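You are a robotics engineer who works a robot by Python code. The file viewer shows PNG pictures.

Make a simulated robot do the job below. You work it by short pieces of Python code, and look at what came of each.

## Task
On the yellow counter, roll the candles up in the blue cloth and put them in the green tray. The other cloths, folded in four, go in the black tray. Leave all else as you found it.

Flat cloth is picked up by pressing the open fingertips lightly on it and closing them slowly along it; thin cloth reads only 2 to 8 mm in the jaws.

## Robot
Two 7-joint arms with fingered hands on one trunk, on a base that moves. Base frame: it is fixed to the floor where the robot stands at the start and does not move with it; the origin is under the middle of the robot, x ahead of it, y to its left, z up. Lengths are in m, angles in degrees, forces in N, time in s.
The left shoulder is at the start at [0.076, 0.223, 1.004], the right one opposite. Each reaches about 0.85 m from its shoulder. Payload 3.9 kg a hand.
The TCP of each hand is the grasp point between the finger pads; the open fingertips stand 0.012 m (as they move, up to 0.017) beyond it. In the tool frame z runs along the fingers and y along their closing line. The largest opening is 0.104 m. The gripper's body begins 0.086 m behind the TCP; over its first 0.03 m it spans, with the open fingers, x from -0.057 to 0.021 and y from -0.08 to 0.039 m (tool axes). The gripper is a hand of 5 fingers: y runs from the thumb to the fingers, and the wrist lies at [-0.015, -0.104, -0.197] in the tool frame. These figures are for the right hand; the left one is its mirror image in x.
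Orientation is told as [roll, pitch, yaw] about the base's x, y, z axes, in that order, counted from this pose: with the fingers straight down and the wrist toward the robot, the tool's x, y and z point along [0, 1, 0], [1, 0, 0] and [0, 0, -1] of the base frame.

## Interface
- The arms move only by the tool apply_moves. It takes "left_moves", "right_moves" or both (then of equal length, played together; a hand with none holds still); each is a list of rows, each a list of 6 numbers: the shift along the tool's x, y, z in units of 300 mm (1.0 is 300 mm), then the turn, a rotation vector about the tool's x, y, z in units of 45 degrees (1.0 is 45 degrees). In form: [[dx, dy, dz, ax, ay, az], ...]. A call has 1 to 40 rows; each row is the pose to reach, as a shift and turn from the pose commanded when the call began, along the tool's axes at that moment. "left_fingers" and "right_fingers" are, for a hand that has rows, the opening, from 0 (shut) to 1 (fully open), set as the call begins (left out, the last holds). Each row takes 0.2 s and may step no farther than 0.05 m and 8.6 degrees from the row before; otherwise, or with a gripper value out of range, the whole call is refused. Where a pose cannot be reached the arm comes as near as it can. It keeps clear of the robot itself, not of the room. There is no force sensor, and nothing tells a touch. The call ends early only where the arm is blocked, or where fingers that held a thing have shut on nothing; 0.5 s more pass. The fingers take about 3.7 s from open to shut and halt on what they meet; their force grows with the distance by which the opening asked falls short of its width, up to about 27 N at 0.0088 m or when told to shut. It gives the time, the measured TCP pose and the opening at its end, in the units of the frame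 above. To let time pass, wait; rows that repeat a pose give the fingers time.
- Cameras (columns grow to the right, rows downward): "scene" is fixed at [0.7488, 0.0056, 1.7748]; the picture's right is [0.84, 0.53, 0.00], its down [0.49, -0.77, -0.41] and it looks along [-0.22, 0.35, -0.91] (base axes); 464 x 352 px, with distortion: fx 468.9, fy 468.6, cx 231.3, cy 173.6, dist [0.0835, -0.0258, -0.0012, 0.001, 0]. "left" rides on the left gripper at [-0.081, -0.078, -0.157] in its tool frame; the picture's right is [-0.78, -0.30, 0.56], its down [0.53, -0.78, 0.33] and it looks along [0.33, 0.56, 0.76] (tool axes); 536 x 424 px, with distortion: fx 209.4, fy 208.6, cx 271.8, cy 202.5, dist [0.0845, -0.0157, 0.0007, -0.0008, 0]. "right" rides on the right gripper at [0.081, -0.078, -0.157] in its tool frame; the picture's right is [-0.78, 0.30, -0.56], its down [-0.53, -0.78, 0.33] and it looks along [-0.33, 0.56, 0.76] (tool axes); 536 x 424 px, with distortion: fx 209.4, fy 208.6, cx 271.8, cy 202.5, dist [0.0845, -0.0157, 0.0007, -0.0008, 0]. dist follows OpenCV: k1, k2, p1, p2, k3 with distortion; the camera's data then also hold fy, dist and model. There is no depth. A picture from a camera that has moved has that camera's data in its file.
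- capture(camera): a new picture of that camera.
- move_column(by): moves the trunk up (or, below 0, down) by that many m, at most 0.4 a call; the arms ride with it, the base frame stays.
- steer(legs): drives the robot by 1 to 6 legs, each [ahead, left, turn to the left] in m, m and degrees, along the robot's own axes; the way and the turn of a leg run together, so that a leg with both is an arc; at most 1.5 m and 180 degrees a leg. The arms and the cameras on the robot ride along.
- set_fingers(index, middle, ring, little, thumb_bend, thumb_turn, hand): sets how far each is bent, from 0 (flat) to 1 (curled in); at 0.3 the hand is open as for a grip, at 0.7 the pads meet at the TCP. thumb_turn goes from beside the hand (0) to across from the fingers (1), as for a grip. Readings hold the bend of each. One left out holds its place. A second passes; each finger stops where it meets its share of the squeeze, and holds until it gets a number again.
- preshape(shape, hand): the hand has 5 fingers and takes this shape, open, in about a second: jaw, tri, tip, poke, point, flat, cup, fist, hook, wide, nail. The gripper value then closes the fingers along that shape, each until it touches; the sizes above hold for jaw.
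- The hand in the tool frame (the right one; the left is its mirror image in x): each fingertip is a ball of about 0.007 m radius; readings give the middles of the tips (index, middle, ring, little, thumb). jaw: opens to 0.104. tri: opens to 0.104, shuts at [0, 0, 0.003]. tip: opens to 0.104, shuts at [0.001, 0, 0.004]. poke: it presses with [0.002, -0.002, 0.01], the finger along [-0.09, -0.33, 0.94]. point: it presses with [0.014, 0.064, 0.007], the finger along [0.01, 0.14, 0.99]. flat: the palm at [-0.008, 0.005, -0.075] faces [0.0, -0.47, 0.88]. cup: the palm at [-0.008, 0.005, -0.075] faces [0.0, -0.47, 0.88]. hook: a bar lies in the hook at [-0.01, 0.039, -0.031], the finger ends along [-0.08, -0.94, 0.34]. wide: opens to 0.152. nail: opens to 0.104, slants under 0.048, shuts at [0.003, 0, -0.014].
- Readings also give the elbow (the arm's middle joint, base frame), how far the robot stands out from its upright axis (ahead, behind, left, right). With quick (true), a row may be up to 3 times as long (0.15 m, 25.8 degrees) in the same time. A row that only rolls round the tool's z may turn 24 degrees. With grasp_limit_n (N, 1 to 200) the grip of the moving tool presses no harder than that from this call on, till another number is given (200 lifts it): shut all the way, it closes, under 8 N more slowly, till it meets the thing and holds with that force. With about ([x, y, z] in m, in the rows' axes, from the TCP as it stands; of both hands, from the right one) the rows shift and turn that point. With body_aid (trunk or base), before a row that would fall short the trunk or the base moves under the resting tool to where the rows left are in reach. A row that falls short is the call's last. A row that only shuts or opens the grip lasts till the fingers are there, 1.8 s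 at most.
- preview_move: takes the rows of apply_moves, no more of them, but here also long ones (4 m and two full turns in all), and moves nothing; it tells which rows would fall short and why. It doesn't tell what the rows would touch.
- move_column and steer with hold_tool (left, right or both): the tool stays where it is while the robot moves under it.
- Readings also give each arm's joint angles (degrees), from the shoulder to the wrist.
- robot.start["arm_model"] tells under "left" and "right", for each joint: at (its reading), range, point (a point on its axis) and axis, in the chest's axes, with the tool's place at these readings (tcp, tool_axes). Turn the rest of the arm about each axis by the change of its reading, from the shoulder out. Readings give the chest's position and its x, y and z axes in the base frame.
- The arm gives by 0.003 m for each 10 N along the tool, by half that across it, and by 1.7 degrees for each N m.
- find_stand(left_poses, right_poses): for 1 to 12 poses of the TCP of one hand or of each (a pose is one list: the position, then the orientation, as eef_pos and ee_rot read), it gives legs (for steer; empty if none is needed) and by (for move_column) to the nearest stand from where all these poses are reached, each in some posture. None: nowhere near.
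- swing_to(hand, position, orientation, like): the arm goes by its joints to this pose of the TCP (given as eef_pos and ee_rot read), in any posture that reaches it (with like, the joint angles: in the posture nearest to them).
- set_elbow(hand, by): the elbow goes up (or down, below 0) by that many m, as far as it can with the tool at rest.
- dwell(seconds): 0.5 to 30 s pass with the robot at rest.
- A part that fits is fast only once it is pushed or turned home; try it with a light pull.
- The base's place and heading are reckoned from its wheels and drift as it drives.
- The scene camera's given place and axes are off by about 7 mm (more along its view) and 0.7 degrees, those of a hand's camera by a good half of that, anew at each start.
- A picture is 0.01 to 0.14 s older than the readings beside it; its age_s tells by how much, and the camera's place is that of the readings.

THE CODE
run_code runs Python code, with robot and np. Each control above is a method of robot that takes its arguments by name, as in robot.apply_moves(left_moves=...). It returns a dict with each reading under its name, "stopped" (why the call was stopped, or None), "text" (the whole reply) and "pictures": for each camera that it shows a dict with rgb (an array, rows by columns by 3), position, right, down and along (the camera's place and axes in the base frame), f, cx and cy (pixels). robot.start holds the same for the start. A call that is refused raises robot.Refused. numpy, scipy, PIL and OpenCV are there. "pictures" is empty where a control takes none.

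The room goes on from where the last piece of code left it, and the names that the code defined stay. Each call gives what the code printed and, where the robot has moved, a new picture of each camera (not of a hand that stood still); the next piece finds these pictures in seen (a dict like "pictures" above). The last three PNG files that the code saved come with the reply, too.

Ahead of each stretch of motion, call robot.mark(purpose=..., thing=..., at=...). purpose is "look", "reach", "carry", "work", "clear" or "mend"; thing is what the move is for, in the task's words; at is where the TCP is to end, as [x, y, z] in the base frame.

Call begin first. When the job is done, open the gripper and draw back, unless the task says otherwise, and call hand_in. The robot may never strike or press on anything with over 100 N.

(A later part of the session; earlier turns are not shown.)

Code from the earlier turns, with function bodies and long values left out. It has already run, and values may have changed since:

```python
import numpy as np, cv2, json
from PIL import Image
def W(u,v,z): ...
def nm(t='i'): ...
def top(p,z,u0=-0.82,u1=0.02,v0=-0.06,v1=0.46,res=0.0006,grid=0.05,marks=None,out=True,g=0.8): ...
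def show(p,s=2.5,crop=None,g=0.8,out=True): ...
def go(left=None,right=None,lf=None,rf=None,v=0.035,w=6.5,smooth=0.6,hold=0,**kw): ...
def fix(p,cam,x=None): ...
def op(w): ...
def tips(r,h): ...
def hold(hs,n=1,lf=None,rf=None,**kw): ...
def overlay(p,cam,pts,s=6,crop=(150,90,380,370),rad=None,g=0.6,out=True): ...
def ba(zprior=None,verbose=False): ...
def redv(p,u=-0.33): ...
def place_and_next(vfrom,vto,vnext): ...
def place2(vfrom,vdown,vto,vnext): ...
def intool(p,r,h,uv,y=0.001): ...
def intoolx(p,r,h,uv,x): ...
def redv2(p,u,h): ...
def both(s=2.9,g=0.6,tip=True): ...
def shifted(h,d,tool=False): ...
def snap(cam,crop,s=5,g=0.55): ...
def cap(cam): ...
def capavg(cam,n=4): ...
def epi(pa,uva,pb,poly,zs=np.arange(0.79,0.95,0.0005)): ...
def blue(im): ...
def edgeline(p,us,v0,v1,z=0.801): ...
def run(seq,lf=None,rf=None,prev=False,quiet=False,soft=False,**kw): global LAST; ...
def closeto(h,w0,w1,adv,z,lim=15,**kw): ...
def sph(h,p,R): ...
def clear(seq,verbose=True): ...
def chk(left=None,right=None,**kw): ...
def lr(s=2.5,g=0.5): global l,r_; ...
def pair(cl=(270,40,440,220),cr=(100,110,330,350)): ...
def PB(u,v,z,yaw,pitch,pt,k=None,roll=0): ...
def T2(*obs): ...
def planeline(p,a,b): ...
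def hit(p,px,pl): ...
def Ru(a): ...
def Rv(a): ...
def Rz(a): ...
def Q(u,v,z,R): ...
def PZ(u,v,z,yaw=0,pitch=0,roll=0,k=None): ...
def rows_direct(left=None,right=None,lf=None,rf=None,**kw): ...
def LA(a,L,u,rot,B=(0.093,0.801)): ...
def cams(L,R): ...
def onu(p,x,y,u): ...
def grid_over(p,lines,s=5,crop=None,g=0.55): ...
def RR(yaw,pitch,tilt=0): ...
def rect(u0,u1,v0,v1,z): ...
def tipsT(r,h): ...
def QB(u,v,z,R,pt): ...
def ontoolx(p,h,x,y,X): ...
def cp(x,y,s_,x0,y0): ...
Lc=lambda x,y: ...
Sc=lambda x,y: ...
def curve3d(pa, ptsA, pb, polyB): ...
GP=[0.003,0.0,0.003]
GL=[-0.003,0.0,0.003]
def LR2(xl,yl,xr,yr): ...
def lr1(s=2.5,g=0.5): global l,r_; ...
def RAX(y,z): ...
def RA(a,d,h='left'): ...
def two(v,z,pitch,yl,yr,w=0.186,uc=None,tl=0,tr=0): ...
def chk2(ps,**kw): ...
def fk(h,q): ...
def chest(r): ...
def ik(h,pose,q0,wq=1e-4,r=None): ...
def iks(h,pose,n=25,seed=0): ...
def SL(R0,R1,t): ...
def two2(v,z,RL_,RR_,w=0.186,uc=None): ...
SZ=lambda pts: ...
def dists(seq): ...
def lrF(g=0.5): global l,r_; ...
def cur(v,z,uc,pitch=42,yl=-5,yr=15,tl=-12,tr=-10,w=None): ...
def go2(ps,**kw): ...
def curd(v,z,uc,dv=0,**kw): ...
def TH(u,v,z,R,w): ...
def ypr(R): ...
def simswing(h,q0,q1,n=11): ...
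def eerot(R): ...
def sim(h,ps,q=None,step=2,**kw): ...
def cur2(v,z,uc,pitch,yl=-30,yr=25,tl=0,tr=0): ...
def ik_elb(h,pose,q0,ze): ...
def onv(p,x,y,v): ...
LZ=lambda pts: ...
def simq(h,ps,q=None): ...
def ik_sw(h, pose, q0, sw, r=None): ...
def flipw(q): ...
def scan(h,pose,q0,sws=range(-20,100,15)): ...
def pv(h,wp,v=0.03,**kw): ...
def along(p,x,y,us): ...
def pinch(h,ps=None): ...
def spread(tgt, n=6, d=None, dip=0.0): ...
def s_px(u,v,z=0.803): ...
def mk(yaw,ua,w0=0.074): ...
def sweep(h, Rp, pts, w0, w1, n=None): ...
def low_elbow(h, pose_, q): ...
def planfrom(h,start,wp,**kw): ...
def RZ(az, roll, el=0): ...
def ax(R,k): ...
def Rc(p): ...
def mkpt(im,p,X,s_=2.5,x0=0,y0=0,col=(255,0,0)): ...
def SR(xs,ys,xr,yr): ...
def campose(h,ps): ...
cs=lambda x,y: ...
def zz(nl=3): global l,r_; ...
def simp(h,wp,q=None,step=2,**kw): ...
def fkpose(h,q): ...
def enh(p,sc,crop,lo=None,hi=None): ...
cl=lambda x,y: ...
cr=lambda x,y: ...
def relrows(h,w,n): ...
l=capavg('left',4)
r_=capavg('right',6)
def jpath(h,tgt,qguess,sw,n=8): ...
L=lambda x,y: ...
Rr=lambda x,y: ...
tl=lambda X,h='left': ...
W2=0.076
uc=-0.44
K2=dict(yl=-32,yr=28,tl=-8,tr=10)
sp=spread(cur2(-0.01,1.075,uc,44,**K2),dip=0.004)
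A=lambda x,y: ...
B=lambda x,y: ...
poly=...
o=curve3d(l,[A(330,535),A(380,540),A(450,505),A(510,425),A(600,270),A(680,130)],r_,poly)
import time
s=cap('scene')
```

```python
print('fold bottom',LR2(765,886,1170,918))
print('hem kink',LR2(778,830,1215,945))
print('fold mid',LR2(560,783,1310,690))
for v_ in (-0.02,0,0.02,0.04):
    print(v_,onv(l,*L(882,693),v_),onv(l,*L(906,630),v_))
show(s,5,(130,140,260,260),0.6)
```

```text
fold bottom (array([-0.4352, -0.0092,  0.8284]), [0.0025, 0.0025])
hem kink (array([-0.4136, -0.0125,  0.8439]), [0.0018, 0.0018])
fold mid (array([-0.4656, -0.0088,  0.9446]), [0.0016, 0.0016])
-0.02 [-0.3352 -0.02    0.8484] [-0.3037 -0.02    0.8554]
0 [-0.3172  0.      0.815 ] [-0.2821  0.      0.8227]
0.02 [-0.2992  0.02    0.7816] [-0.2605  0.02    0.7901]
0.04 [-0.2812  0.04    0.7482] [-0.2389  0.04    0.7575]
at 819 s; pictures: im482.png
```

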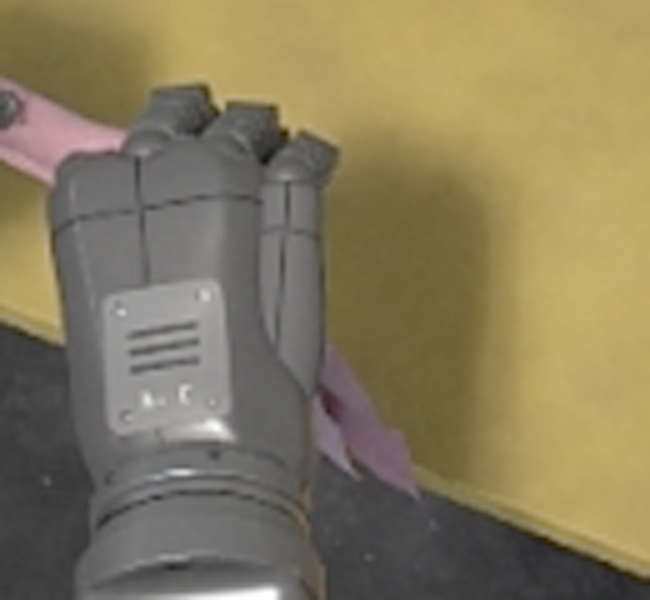

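```python
S=lambda x,y:cp(x,y,5,130,140)
print('near corner',T2((l,*L(882,693)),(s,*S(360,478))))
print('spike',T2((l,*L(906,630)),(s,*S(420,500))))
print('spike root',T2((l,*L(800,593)),(s,*S(405,432))))
# fold line silhouettes on planes v=const
for v_ in (-0.02,-0.01,0.0):
    print(v_)
    print('  L',[onv(l,*L(*q),v_)[[0,2]].tolist() for q in [(295,660),(400,705),(560,783),(680,855),(760,887)]])
    print('  R',[onv(r_,*Rr(*q),v_)[[0,2]].tolist() for q in [(1455,440),(1420,540),(1310,690),(1240,790),(1166,910)]])
    print('  hemL',[onv(l,*L(*q),v_)[[0,2]].tolist() for q in [(515,432),(650,505),(780,605),(860,665),(882,693)]])
    print('  hemR',[onv(r_,*Rr(*q),v_)[[0,2]].tolist() for q in [(1665,670),(1600,770),(1500,885),(1400,1015)]])
```

```text
near corner (array([-0.3494, -0.0343,  0.8743]), [0.0011, 0.0011])
spike (array([-0.3226, -0.0361,  0.8836]), [0.0011, 0.0011])
spike root (array([-0.3337, -0.0211,  0.9162]), [0.0005, 0.0005])
-0.02
  L [[-0.4995, 1.0731], [-0.4868, 1.0315], [-0.4674, 0.9587], [-0.4549, 0.895], [-0.441, 0.853]]
  R [[-0.4921, 1.0655], [-0.4746, 1.0293], [-0.4623, 0.9539], [-0.4525, 0.9026], [-0.4373, 0.8422]]
  hemL [[-0.3794, 1.0639], [-0.3571, 0.9982], [-0.3434, 0.9192], [-0.3339, 0.8668], [-0.3352, 0.8484]]
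  hemR [[-0.3798, 1.0696], [-0.3682, 1.0276], [-0.3601, 0.9694], [-0.3478, 0.9047]]
-0.01
  L [[-0.4999, 1.0692], [-0.4865, 1.0252], [-0.4659, 0.9483], [-0.4528, 0.8809], [-0.4381, 0.8366]]
  R [[-0.497, 1.0615], [-0.4785, 1.0232], [-0.4656, 0.9436], [-0.4552, 0.8893], [-0.4391, 0.8255]]
  hemL [[-0.3729, 1.0595], [-0.3494, 0.99], [-0.3349, 0.9065], [-0.3249, 0.8511], [-0.3262, 0.8317]]
  hemR [[-0.3783, 1.0658], [-0.366, 1.0214], [-0.3575, 0.9599], [-0.3445, 0.8916]]
0.0
  L [[-0.5002, 1.0653], [-0.4861, 1.0189], [-0.4644, 0.9379], [-0.4506, 0.8669], [-0.4351, 0.8201]]
  R [[-0.502, 1.0575], [-0.4825, 1.0171], [-0.4688, 0.9332], [-0.4578, 0.876], [-0.4409, 0.8088]]
  hemL [[-0.3664, 1.0551], [-0.3416, 0.9818], [-0.3264, 0.8938], [-0.3158, 0.8355], [-0.3172, 0.815]]
  hemR [[-0.3769, 1.062], [-0.3639, 1.0153], [-0.355, 0.9504], [-0.3412, 0.8784]]
at 819 s; pictures: none, as the robot has not moved
```

```python
def c3(v,z,pitch,dv=0,dz=0,uc_=None,w=None,**K):
    KK=dict(K2);KK.update(K);w=w or W2;u_=uc if uc_ is None else uc_
    hw=np.sqrt(w**2-dv**2-dz**2)/2
    return QB(u_-hw,v+dv/2,z+dz/2,RR(KK['yl'],pitch,KK['tl']),GL),QB(u_+hw,v-dv/2,z-dz/2,RR(KK['yr'],pitch,KK['tr']),GP)
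def g2(ws,**kw): return go(left=[a for a,b in ws],right=[b for a,b in ws],soft=True,**kw)
def ck2(ws): chk(left=[a for a,b in ws],right=[b for a,b in ws])
W2=0.077
ws=[c3(-0.035,1.062,44,0,0.012),c3(-0.04,1.04,44,0,0.016)]
full=ws+[c3(-0.04,0.96,44,0,0.016),c3(-0.003,0.91,44,0.004,0.015),c3(0.085,0.866,44,0.014,0.006),c3(0.19,0.84,44,0.015,0.002),c3(0.168,0.866,44,0.004,0.014),c3(0.10,0.886,44,-0.008,0.012),c3(0.04,0.864,44,-0.015,0.002),c3(0.014,0.836,44,-0.015,0)]
ck2(full)
simp('left',[a for a,b in full],step=3);print();simp('right',[b for a,b in full],step=3)
```

```text
clear {'hands': (0.034, 0, (7, 7))}
21 rows every row is in reach
left 
   [57, 13, -81, 127, -11, -87, 62] 0.0 [-0.87 -0.1   1.06]
   [49, 15, -90, 121, -24, -80, 70] 0.0 [-0.89 -0.13  1.03]
   [48, 17, -92, 105, -29, -65, 80] 0.0 [-0.9  -0.14  1.02]
   [50, 14, -90, 85, -32, -48, 88] 0.0 [-0.88 -0.13  1.03]
   [53, 10, -88, 67, -34, -35, 94] 0.0 [-0.85 -0.12  1.04]
   [52, 16, -90, 90, -28, -51, 85] 0.0 [-0.89 -0.12  1.04]
   [44, 16, -94, 97, -38, -60, 87] 0.0 [-0.89 -0.15  1.  ]
   [42, 15, -95, 96, -40, -61, 88] 0.0 [-0.89 -0.16  1.  ]

   [-1, 37, 4, 140, 48, -52, -8] 0.0 [-0.2  -0.43  0.97]
   [-16, 35, 0, 134, 48, -34, -21] 0.0 [-0.22 -0.5   0.97]
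   [-7, 35, -13, 114, 54, -22, -32] 0.0 [-0.22 -0.45  0.96]
   [13, 33, -27, 91, 70, -15, -45] 0.0 [-0.22 -0.36  0.97]
   [20, 29, -27, 83, 76, -18, -53] 0.0 [-0.24 -0.32  0.97]
   [1, 32, -17, 103, 62, -20, -42] 0.0 [-0.23 -0.41  0.96]
   [-5, 37, -21, 104, 68, -11, -46] 0.0 [-0.21 -0.45  0.97]
at 819 s; pictures: scene
```

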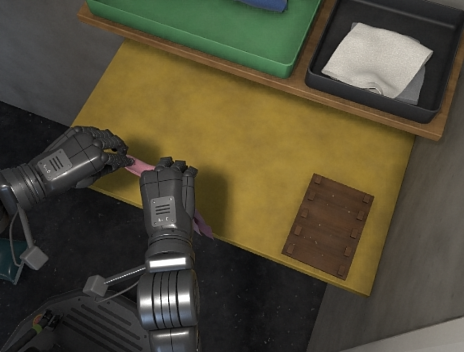

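```python
r=g2([c3(-0.03,1.06,44,0,0.013),c3(-0.035,1.01,44,0,0.016),c3(-0.03,0.965,44,0,0.016)],v=0.028)
time.sleep(1.5);lr1();s=cap('scene');show(s,5,(110,140,260,290),0.6)
```

```text
t 820.6 stopped None
  left uvz [-0.4791 -0.0316  0.9766] rot [8.6, -39.1, 63.5] w 0.0 elb [-0.89 -0.13  1.03] q [49, 15, -90, 120, -24, -79, 70]
  right uvz [-0.3988 -0.0319  0.9609] rot [-10.9, -38.8, 136.8] w 0.0 elb [-0.22 -0.49  0.97] q [-16, 35, 0, 131, 50, -33, -24]
at 822 s; pictures: scene, right, left, i483.png, im484.png
```

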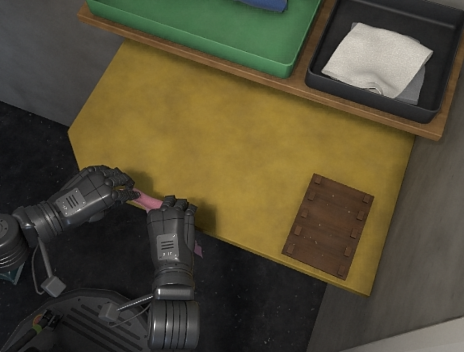

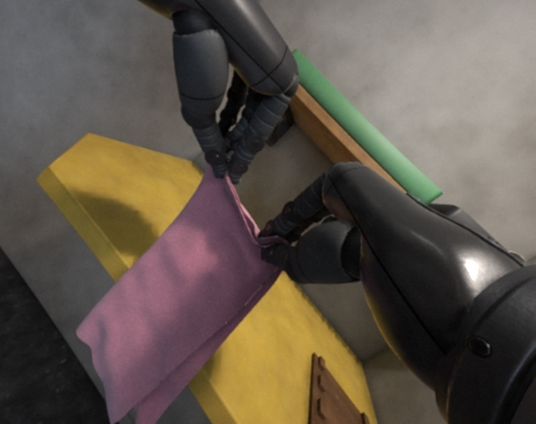

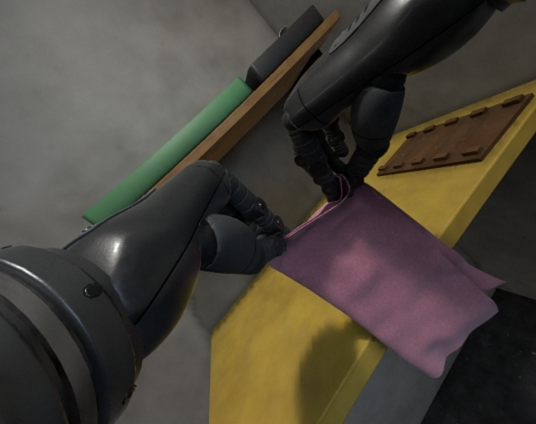

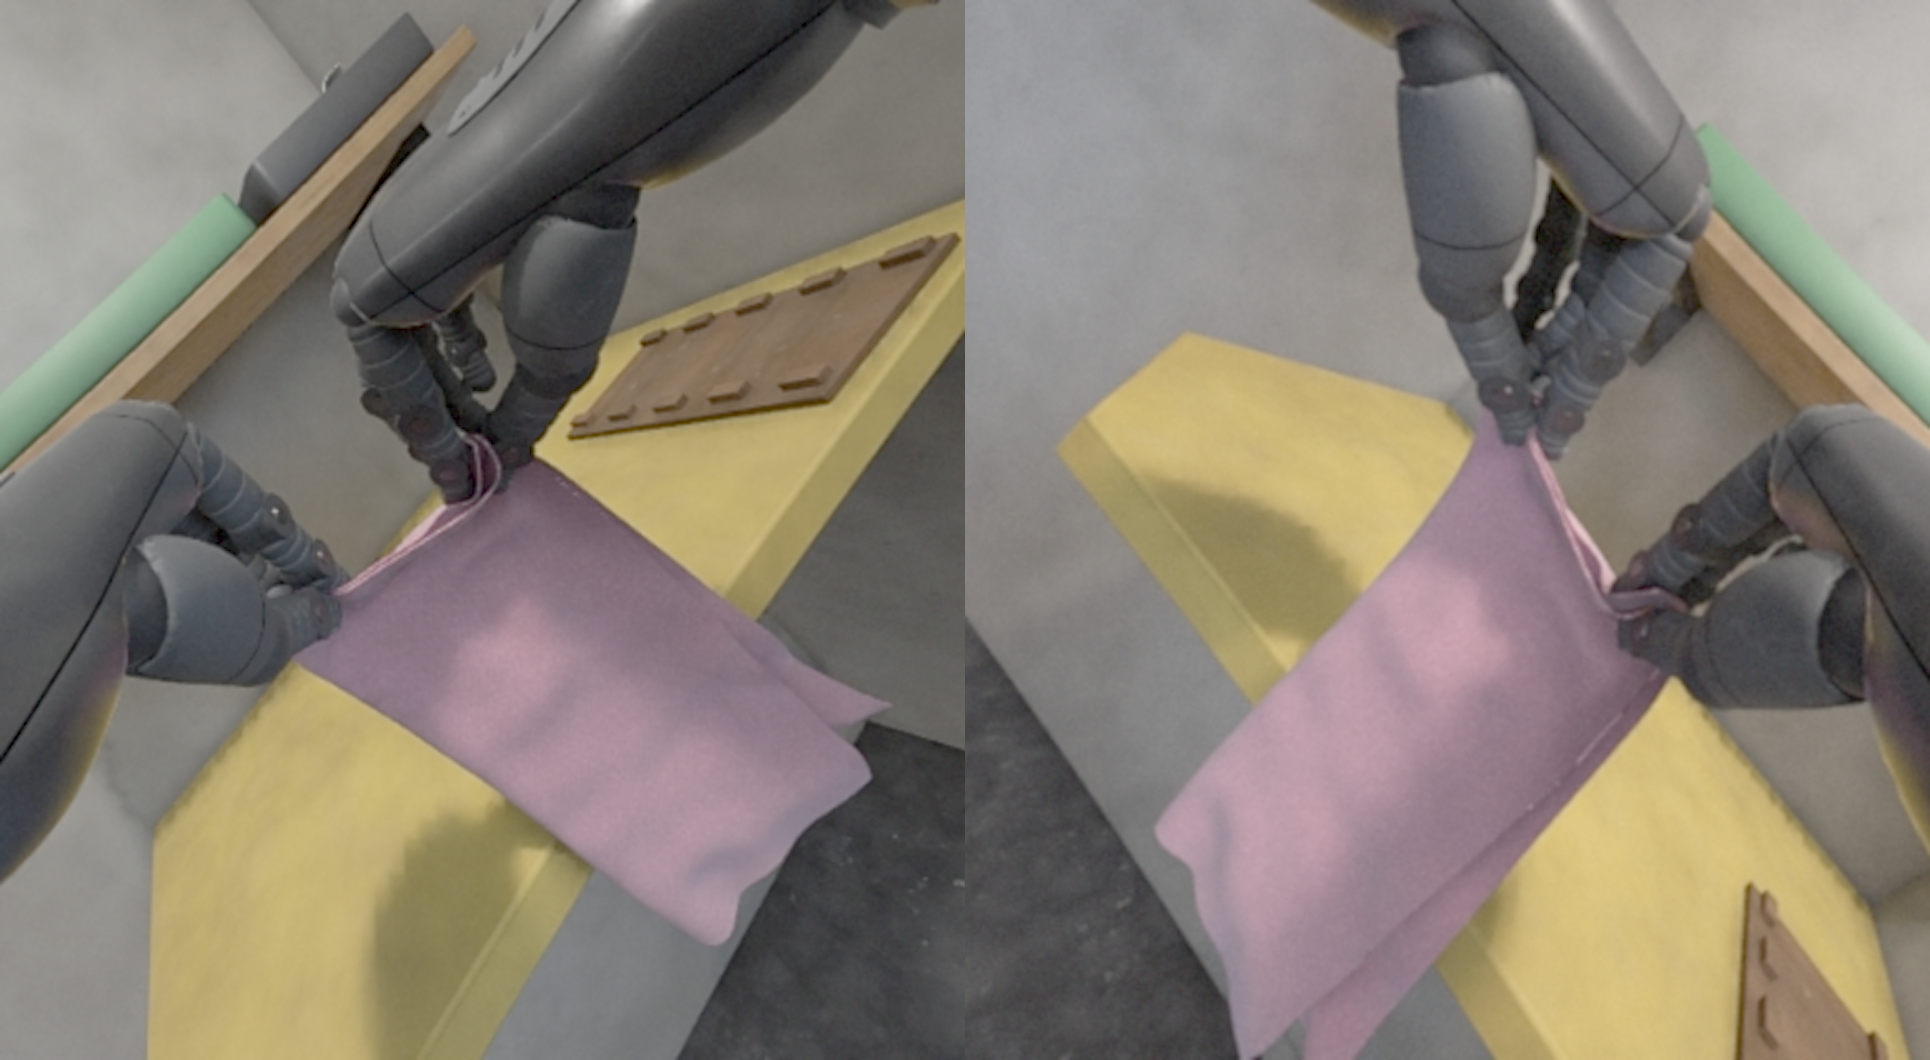

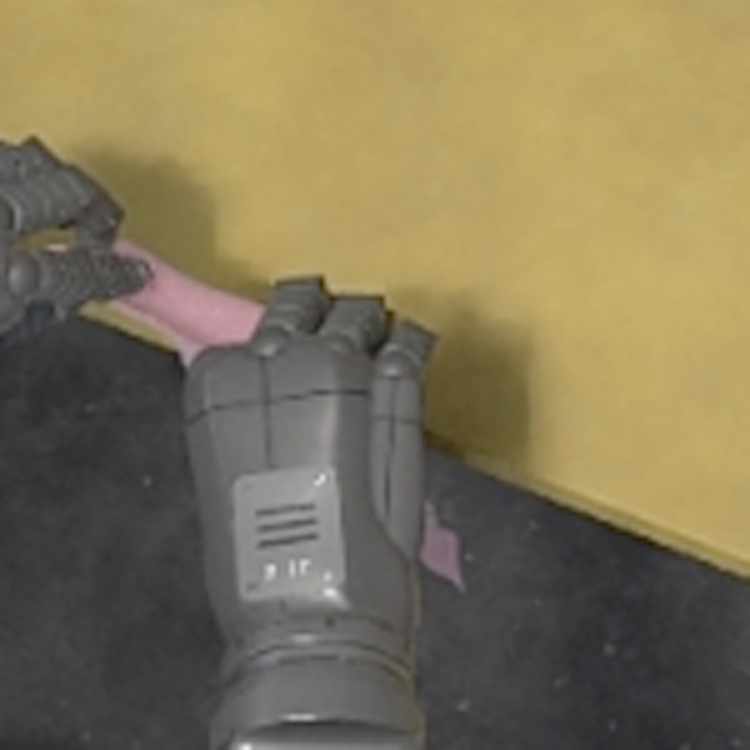

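```python
S=lambda x,y:cp(x,y,5,110,140)
print('spike',T2((l,*L(892,705)),(s,*S(465,592))))
print('fold bottom',LR2(722,944,1156,832))
print('hem kink',LR2(742,893,1192,868))
print('near corner',LR2(871,775,1243,1065))
print(pinch('left'),pinch('right'))
```

```text
spike (array([-0.3468, -0.0521,  0.76  ]), [0.0008, 0.0008])
fold bottom (array([-0.4674, -0.0291,  0.7302]), [0.0028, 0.0028])
hem kink (array([-0.4449, -0.0303,  0.7364]), [0.0026, 0.0026])
near corner (array([-0.3749, -0.0538,  0.7461]), [0.0033, 0.0033])
[-0.4777 -0.03    0.973 ] [-0.4023 -0.03    0.957 ]
at 822 s; pictures: none, as the robot has not moved
```

```python
ws=[c3(-0.003,0.915,44,0.004,0.02),c3(0.085,0.868,44,0.02,0.009),c3(0.182,0.842,44,0.022,0.004)]
ck2(ws)
r=g2(ws,v=0.024)
lr1();s=cap('scene');top(s,0.805,-0.6,-0.25,-0.08,0.26,0.0004)
```

```text
clear {('right', 'counter'): (0.033, 8, 9)}
10 rows every row is in reach
left 
t 824.8 stopped None
  left uvz [-0.4767  0.1915  0.8482] rot [8.3, -39.2, 63.7] w 0.0 elb [-0.85 -0.11  1.04] q [53, 8, -87, 64, -36, -33, 95]
  right uvz [-0.3998  0.1707  0.8419] rot [-10.8, -38.7, 136.7] w 0.0 elb [-0.24 -0.3   0.98] q [24, 29, -32, 77, 90, -15, -65]
at 825 s; pictures: scene, right, left, i485.png, top486.png
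```

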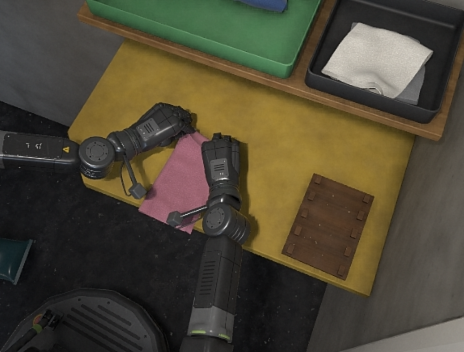

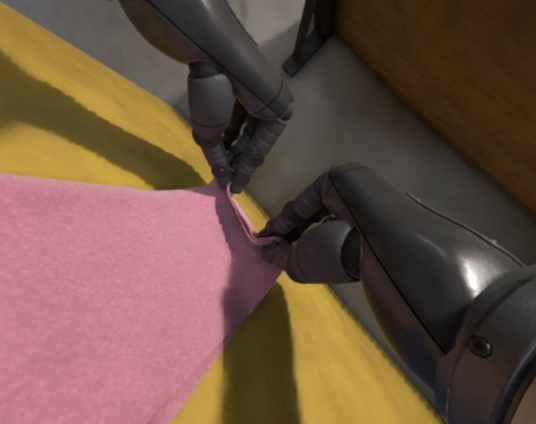

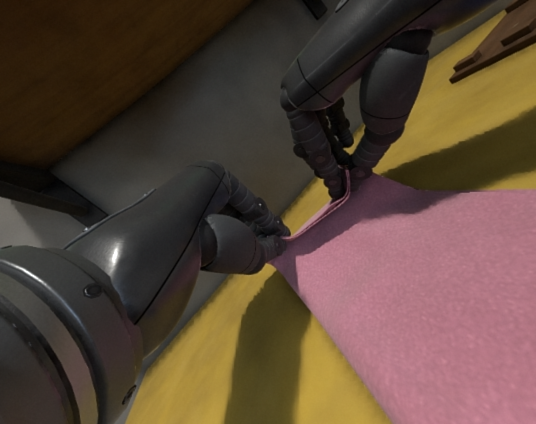

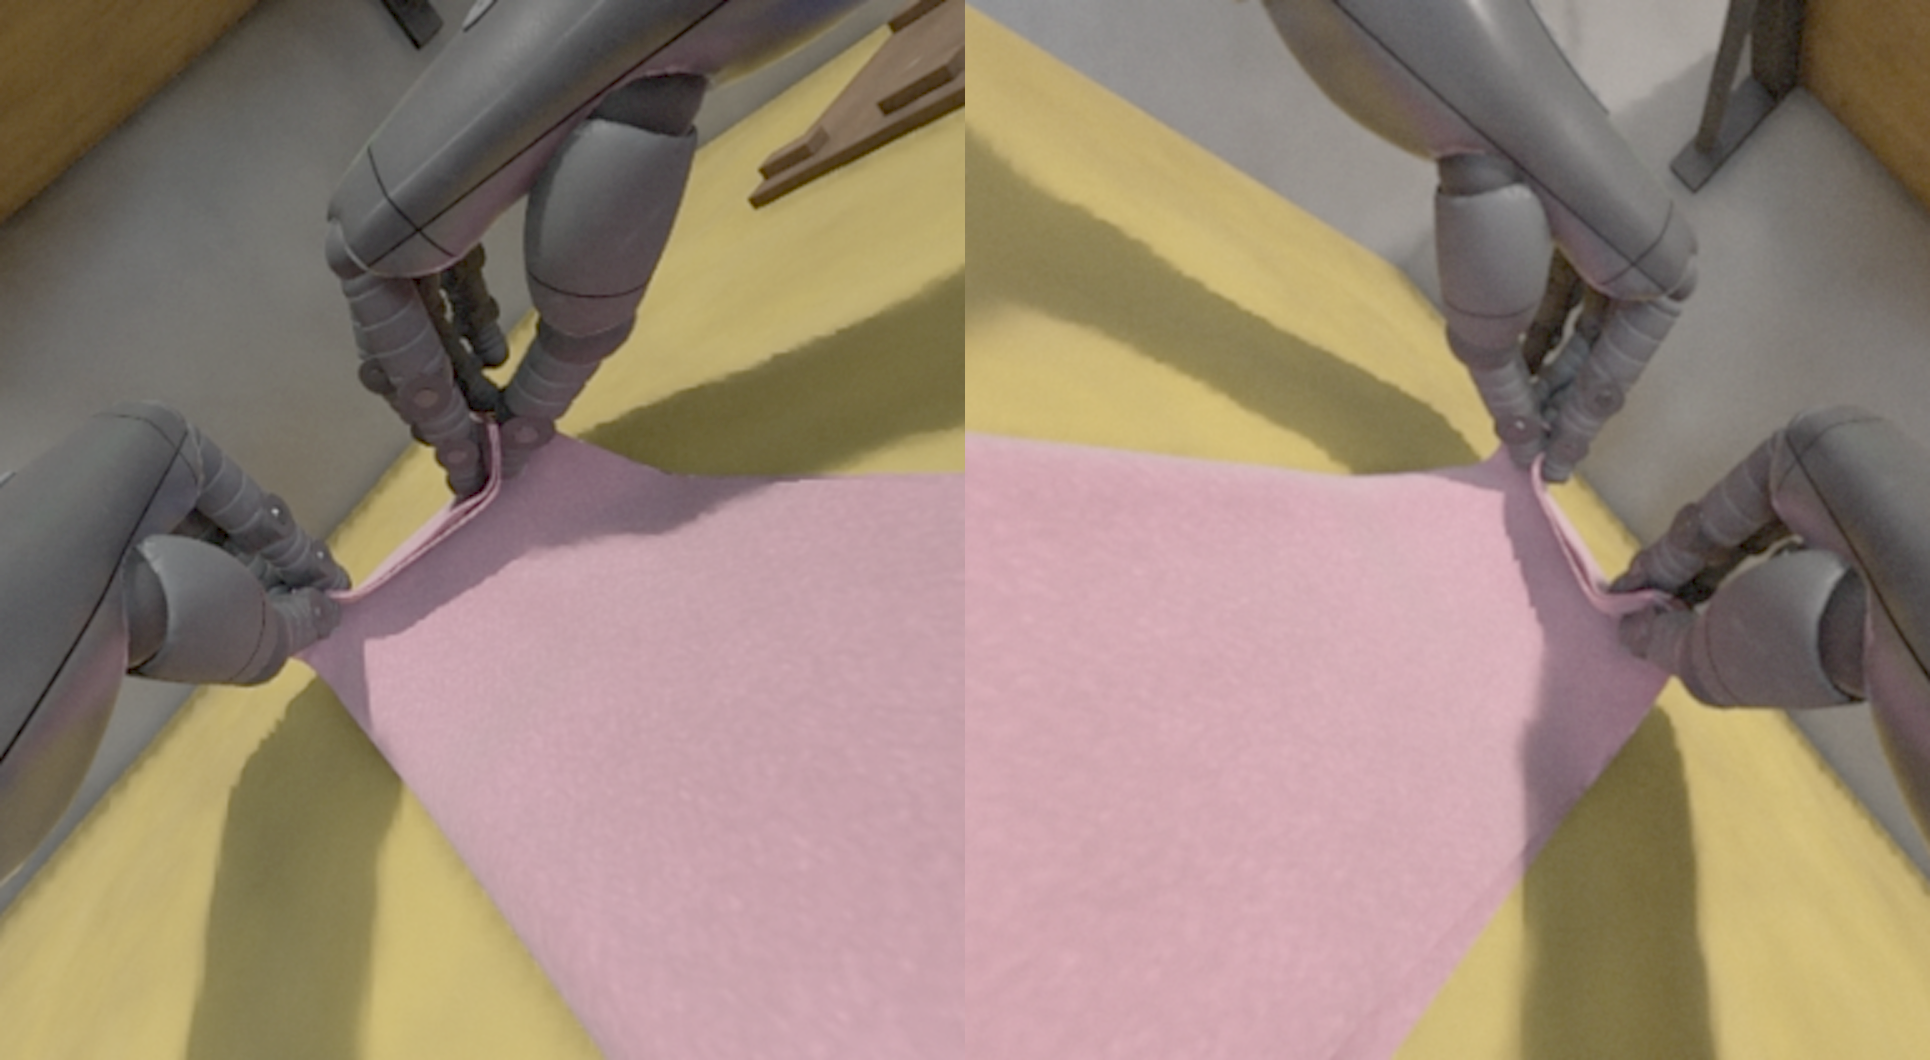

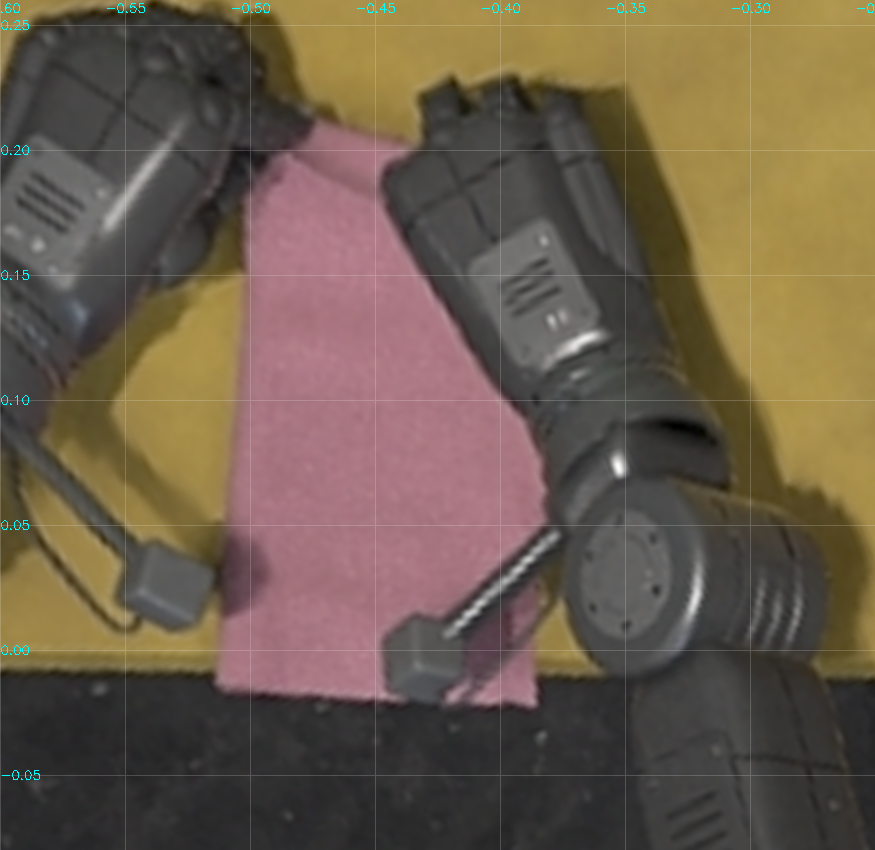

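```python
ws=[c3(0.197,0.842,44,0.018,0.003),c3(0.195,0.846,44,0.017,0.005),c3(0.172,0.868,44,0.008,0.014,-0.441),c3(0.105,0.888,44,-0.007,0.016,-0.443),c3(0.055,0.872,44,-0.016,0.007,-0.445)]
r=g2(ws,v=0.02,smooth=0.45)
lr1();s=cap('scene');top(s,0.805,-0.6,-0.25,-0.08,0.26,0.0004)
```

```text
t 827.5 stopped None
  left uvz [-0.4837  0.0471  0.8796] rot [8.6, -39.2, 63.7] w 0.0 elb [-0.9  -0.14  1.02] q [48, 17, -92, 98, -32, -59, 84]
  right uvz [-0.4037  0.0612  0.8706] rot [-10.8, -38.6, 136.7] w 0.0 elb [-0.21 -0.41  0.97] q [3, 36, -21, 104, 57, -17, -32]
at 828 s; pictures: scene, right, left, i487.png, top488.png
```

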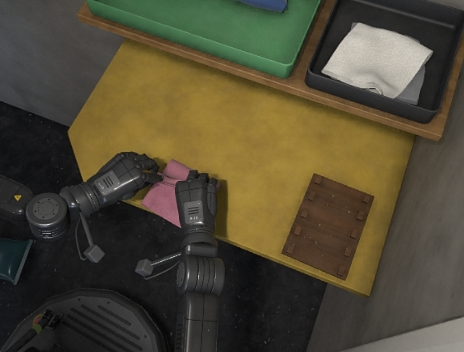

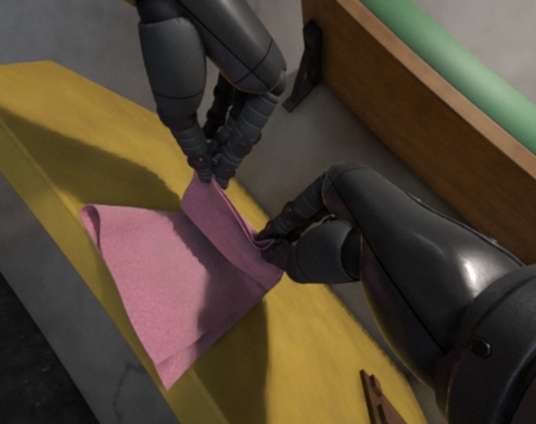

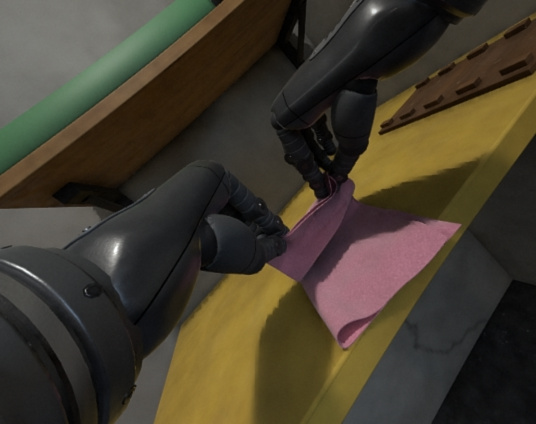

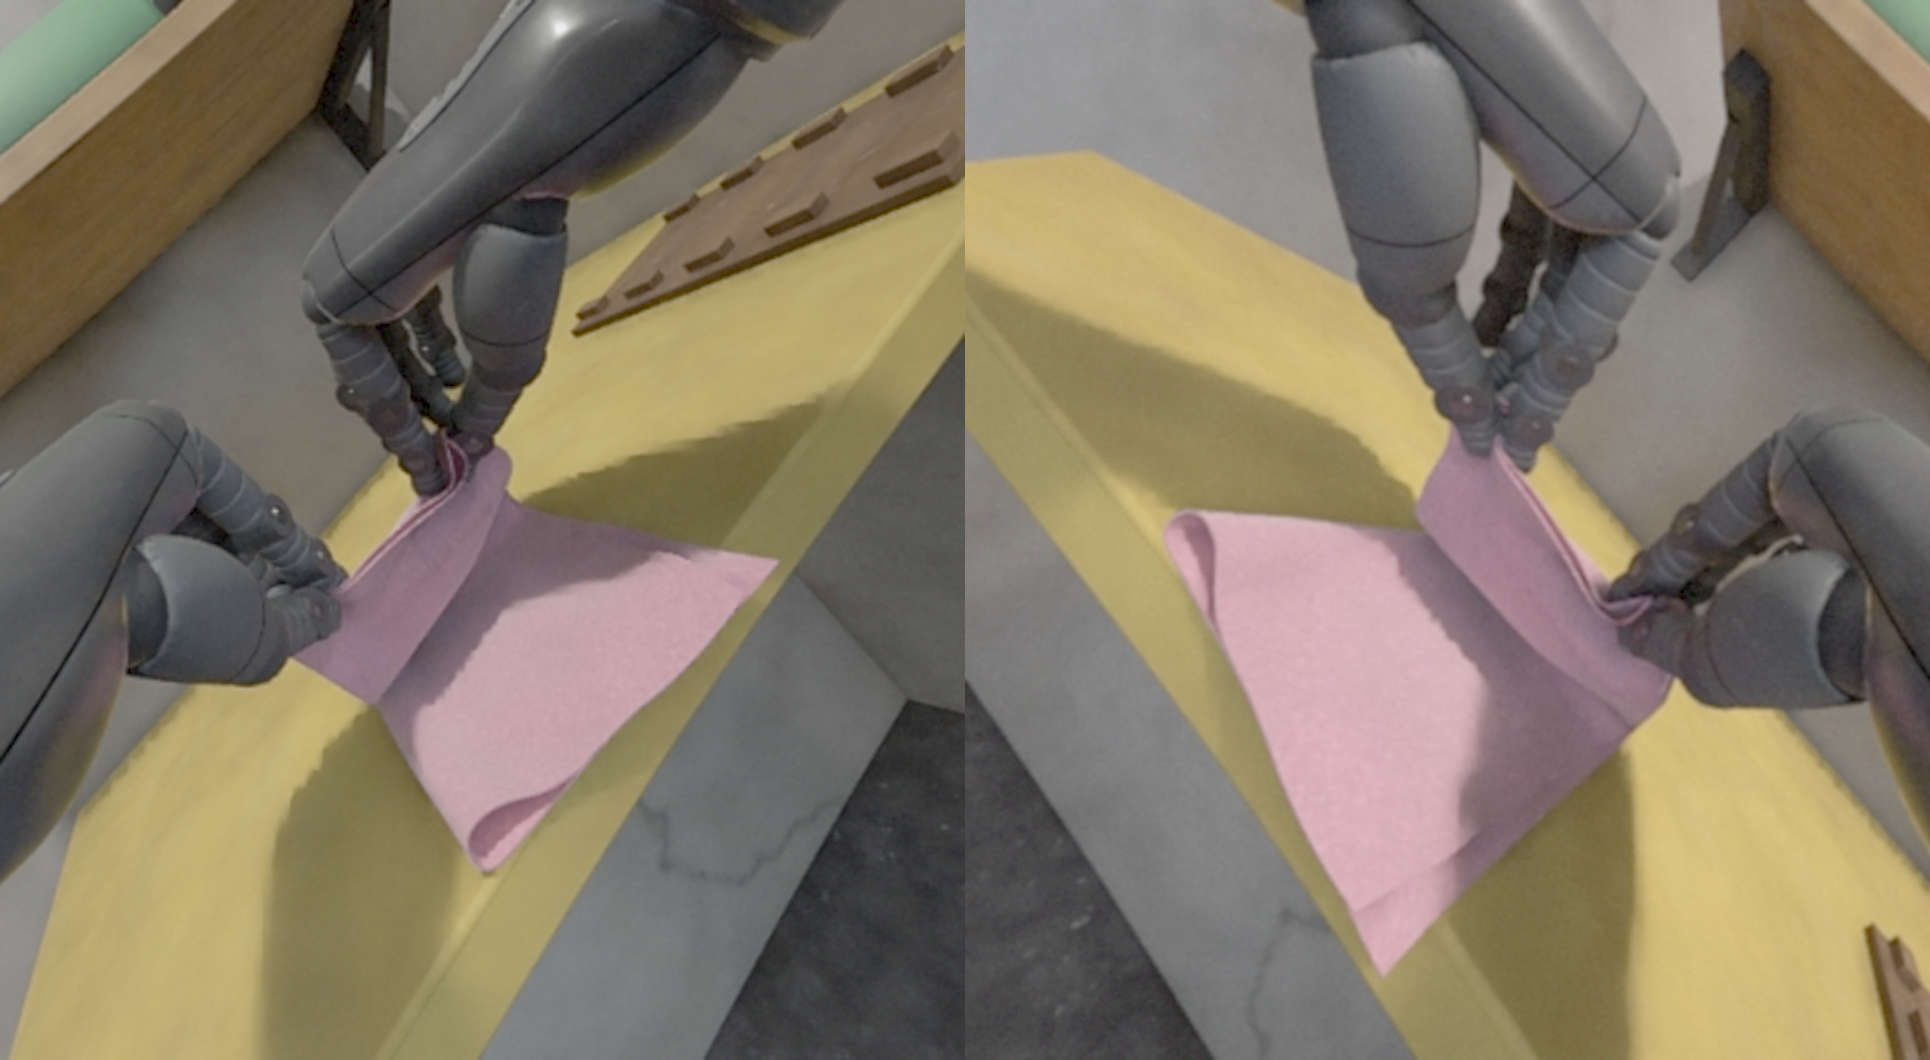

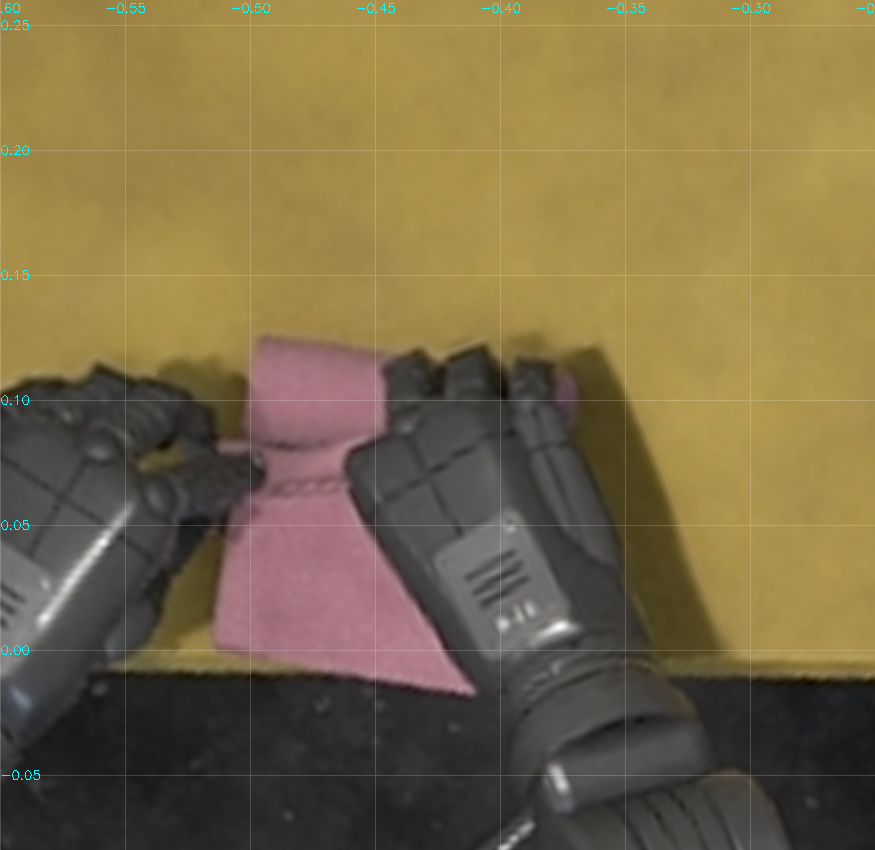

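```python
print('fold corner',LR2(485,870,1168,530), LR2(470,838,1190,512))
print('far-layer corner',LR2(779,561,1385,977))
print('near-layer corner',LR2(740,598,1355,911))
print('mid hem',LR2(575,778,1218,632))
print(pinch('left'),pinch('right'))
a=top(l,0.803,-0.55,-0.33,-0.05,0.14,0.0004,grid=0.025,out=False);b=top(r_,0.803,-0.55,-0.33,-0.05,0.14,0.0004,grid=0.025,out=False);Image.fromarray(np.hstack([a,b])).save(nm())
```

```text
fold corner (array([-0.5095, -0.0023,  0.8041]), [0.0022, 0.0022]) (array([-0.5055, -0.0057,  0.8166]), [0.0024, 0.0024])
far-layer corner (array([-0.3858, -0.0198,  0.7997]), [0.0024, 0.0024])
near-layer corner (array([-0.4002, -0.0159,  0.7984]), [0.0027, 0.0027])
mid hem (array([-0.474 , -0.0112,  0.806 ]), [0.0017, 0.0017])
[-0.4825  0.047   0.8755] [-0.4075  0.063   0.8685]
at 828 s; pictures: i489.png
```

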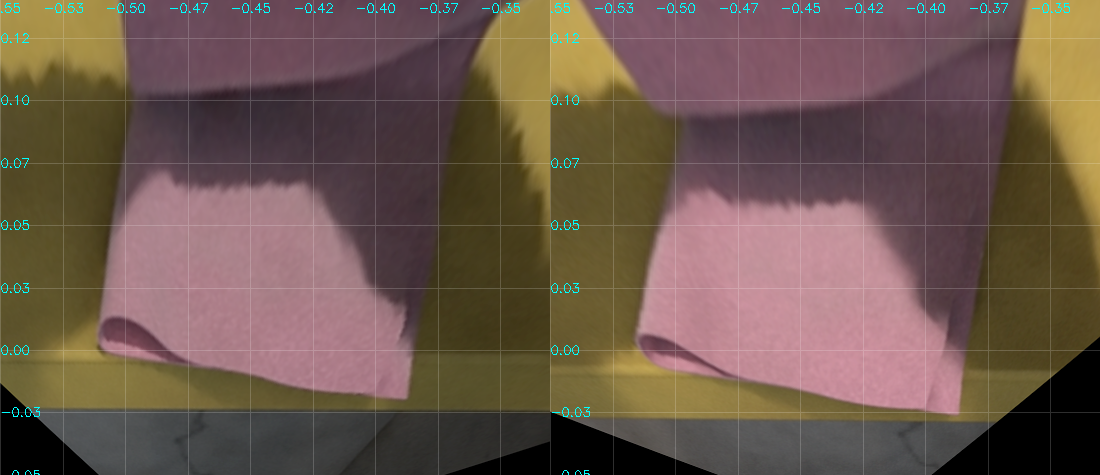

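```python
ws=[c3(0.03,0.853,44,-0.011,0.004,-0.448),c3(0.014,0.834,44,-0.008,0.002,-0.4505)]
r=g2(ws,v=0.016,smooth=0.45)
lr1();s=cap('scene');top(s,0.805,-0.6,-0.3,-0.08,0.18,0.0004)
```

```text
t 829.2 stopped None
  left uvz [-0.4906  0.0092  0.8392] rot [8.6, -39.2, 63.7] w 0.0 elb [-0.9  -0.16  1.  ] q [42, 17, -95, 98, -40, -61, 88]
  right uvz [-0.409   0.0162  0.8356] rot [-10.9, -38.7, 136.7] w 0.0 elb [-0.2  -0.44  0.97] q [-5, 38, -24, 106, 57, -8, -34]
at 829 s; pictures: scene, right, left, i490.png, top491.png
```

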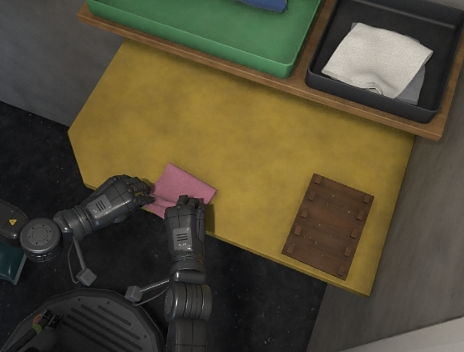

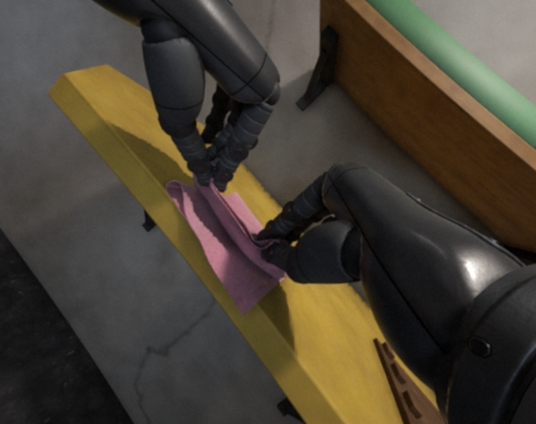

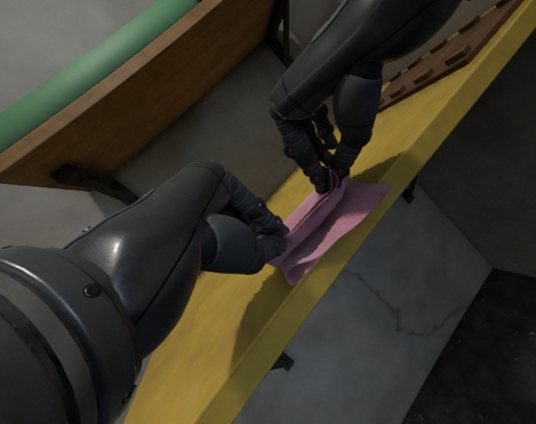

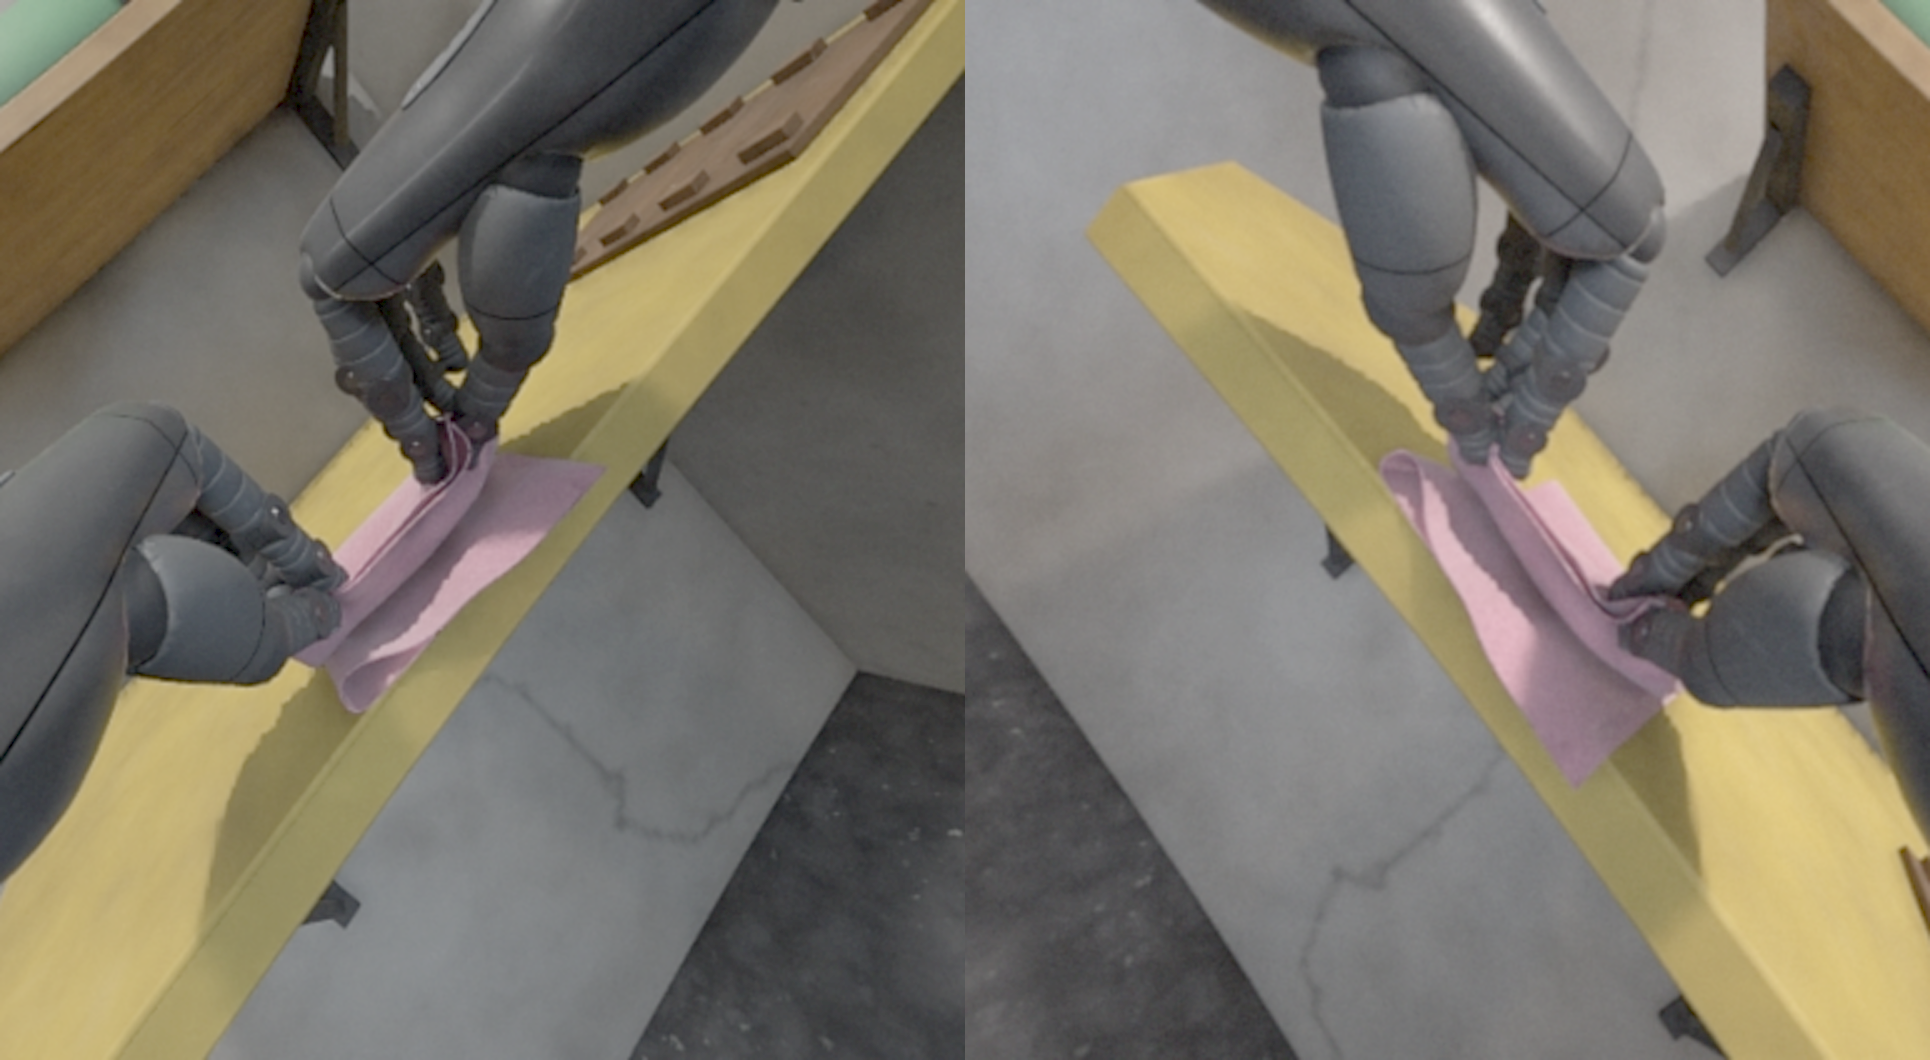

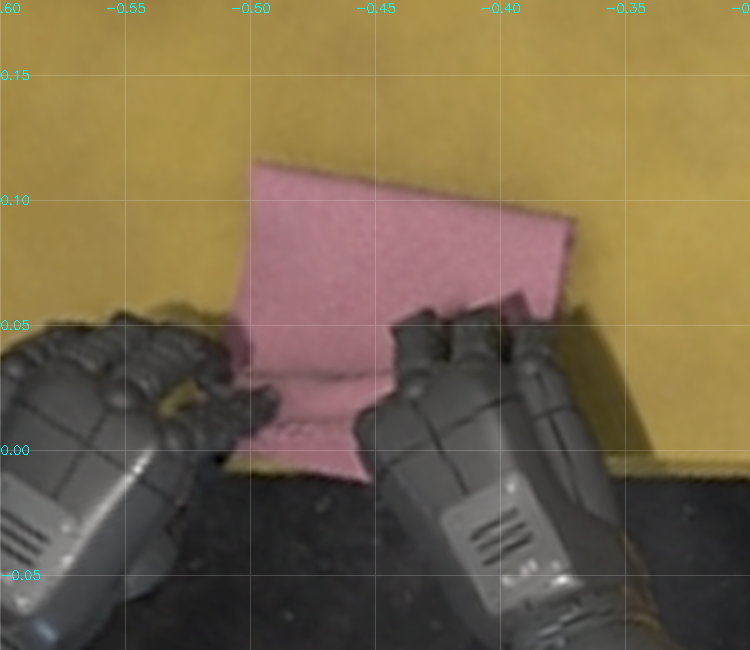

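```python
enh(l,9,(255,145,400,295));enh(r_,8,(155,165,305,325))
print('fold corner',LR2(352,712,1383,468))
print('far-layer corner',LR2(608,466,1577,790))
```

```text
fold corner (array([-0.5104,  0.0013,  0.8017]), [0.0027, 0.0027])
far-layer corner (array([-0.3846, -0.0195,  0.7958]), [0.0025, 0.0025])
at 829 s; pictures: i492.png, i493.png
```

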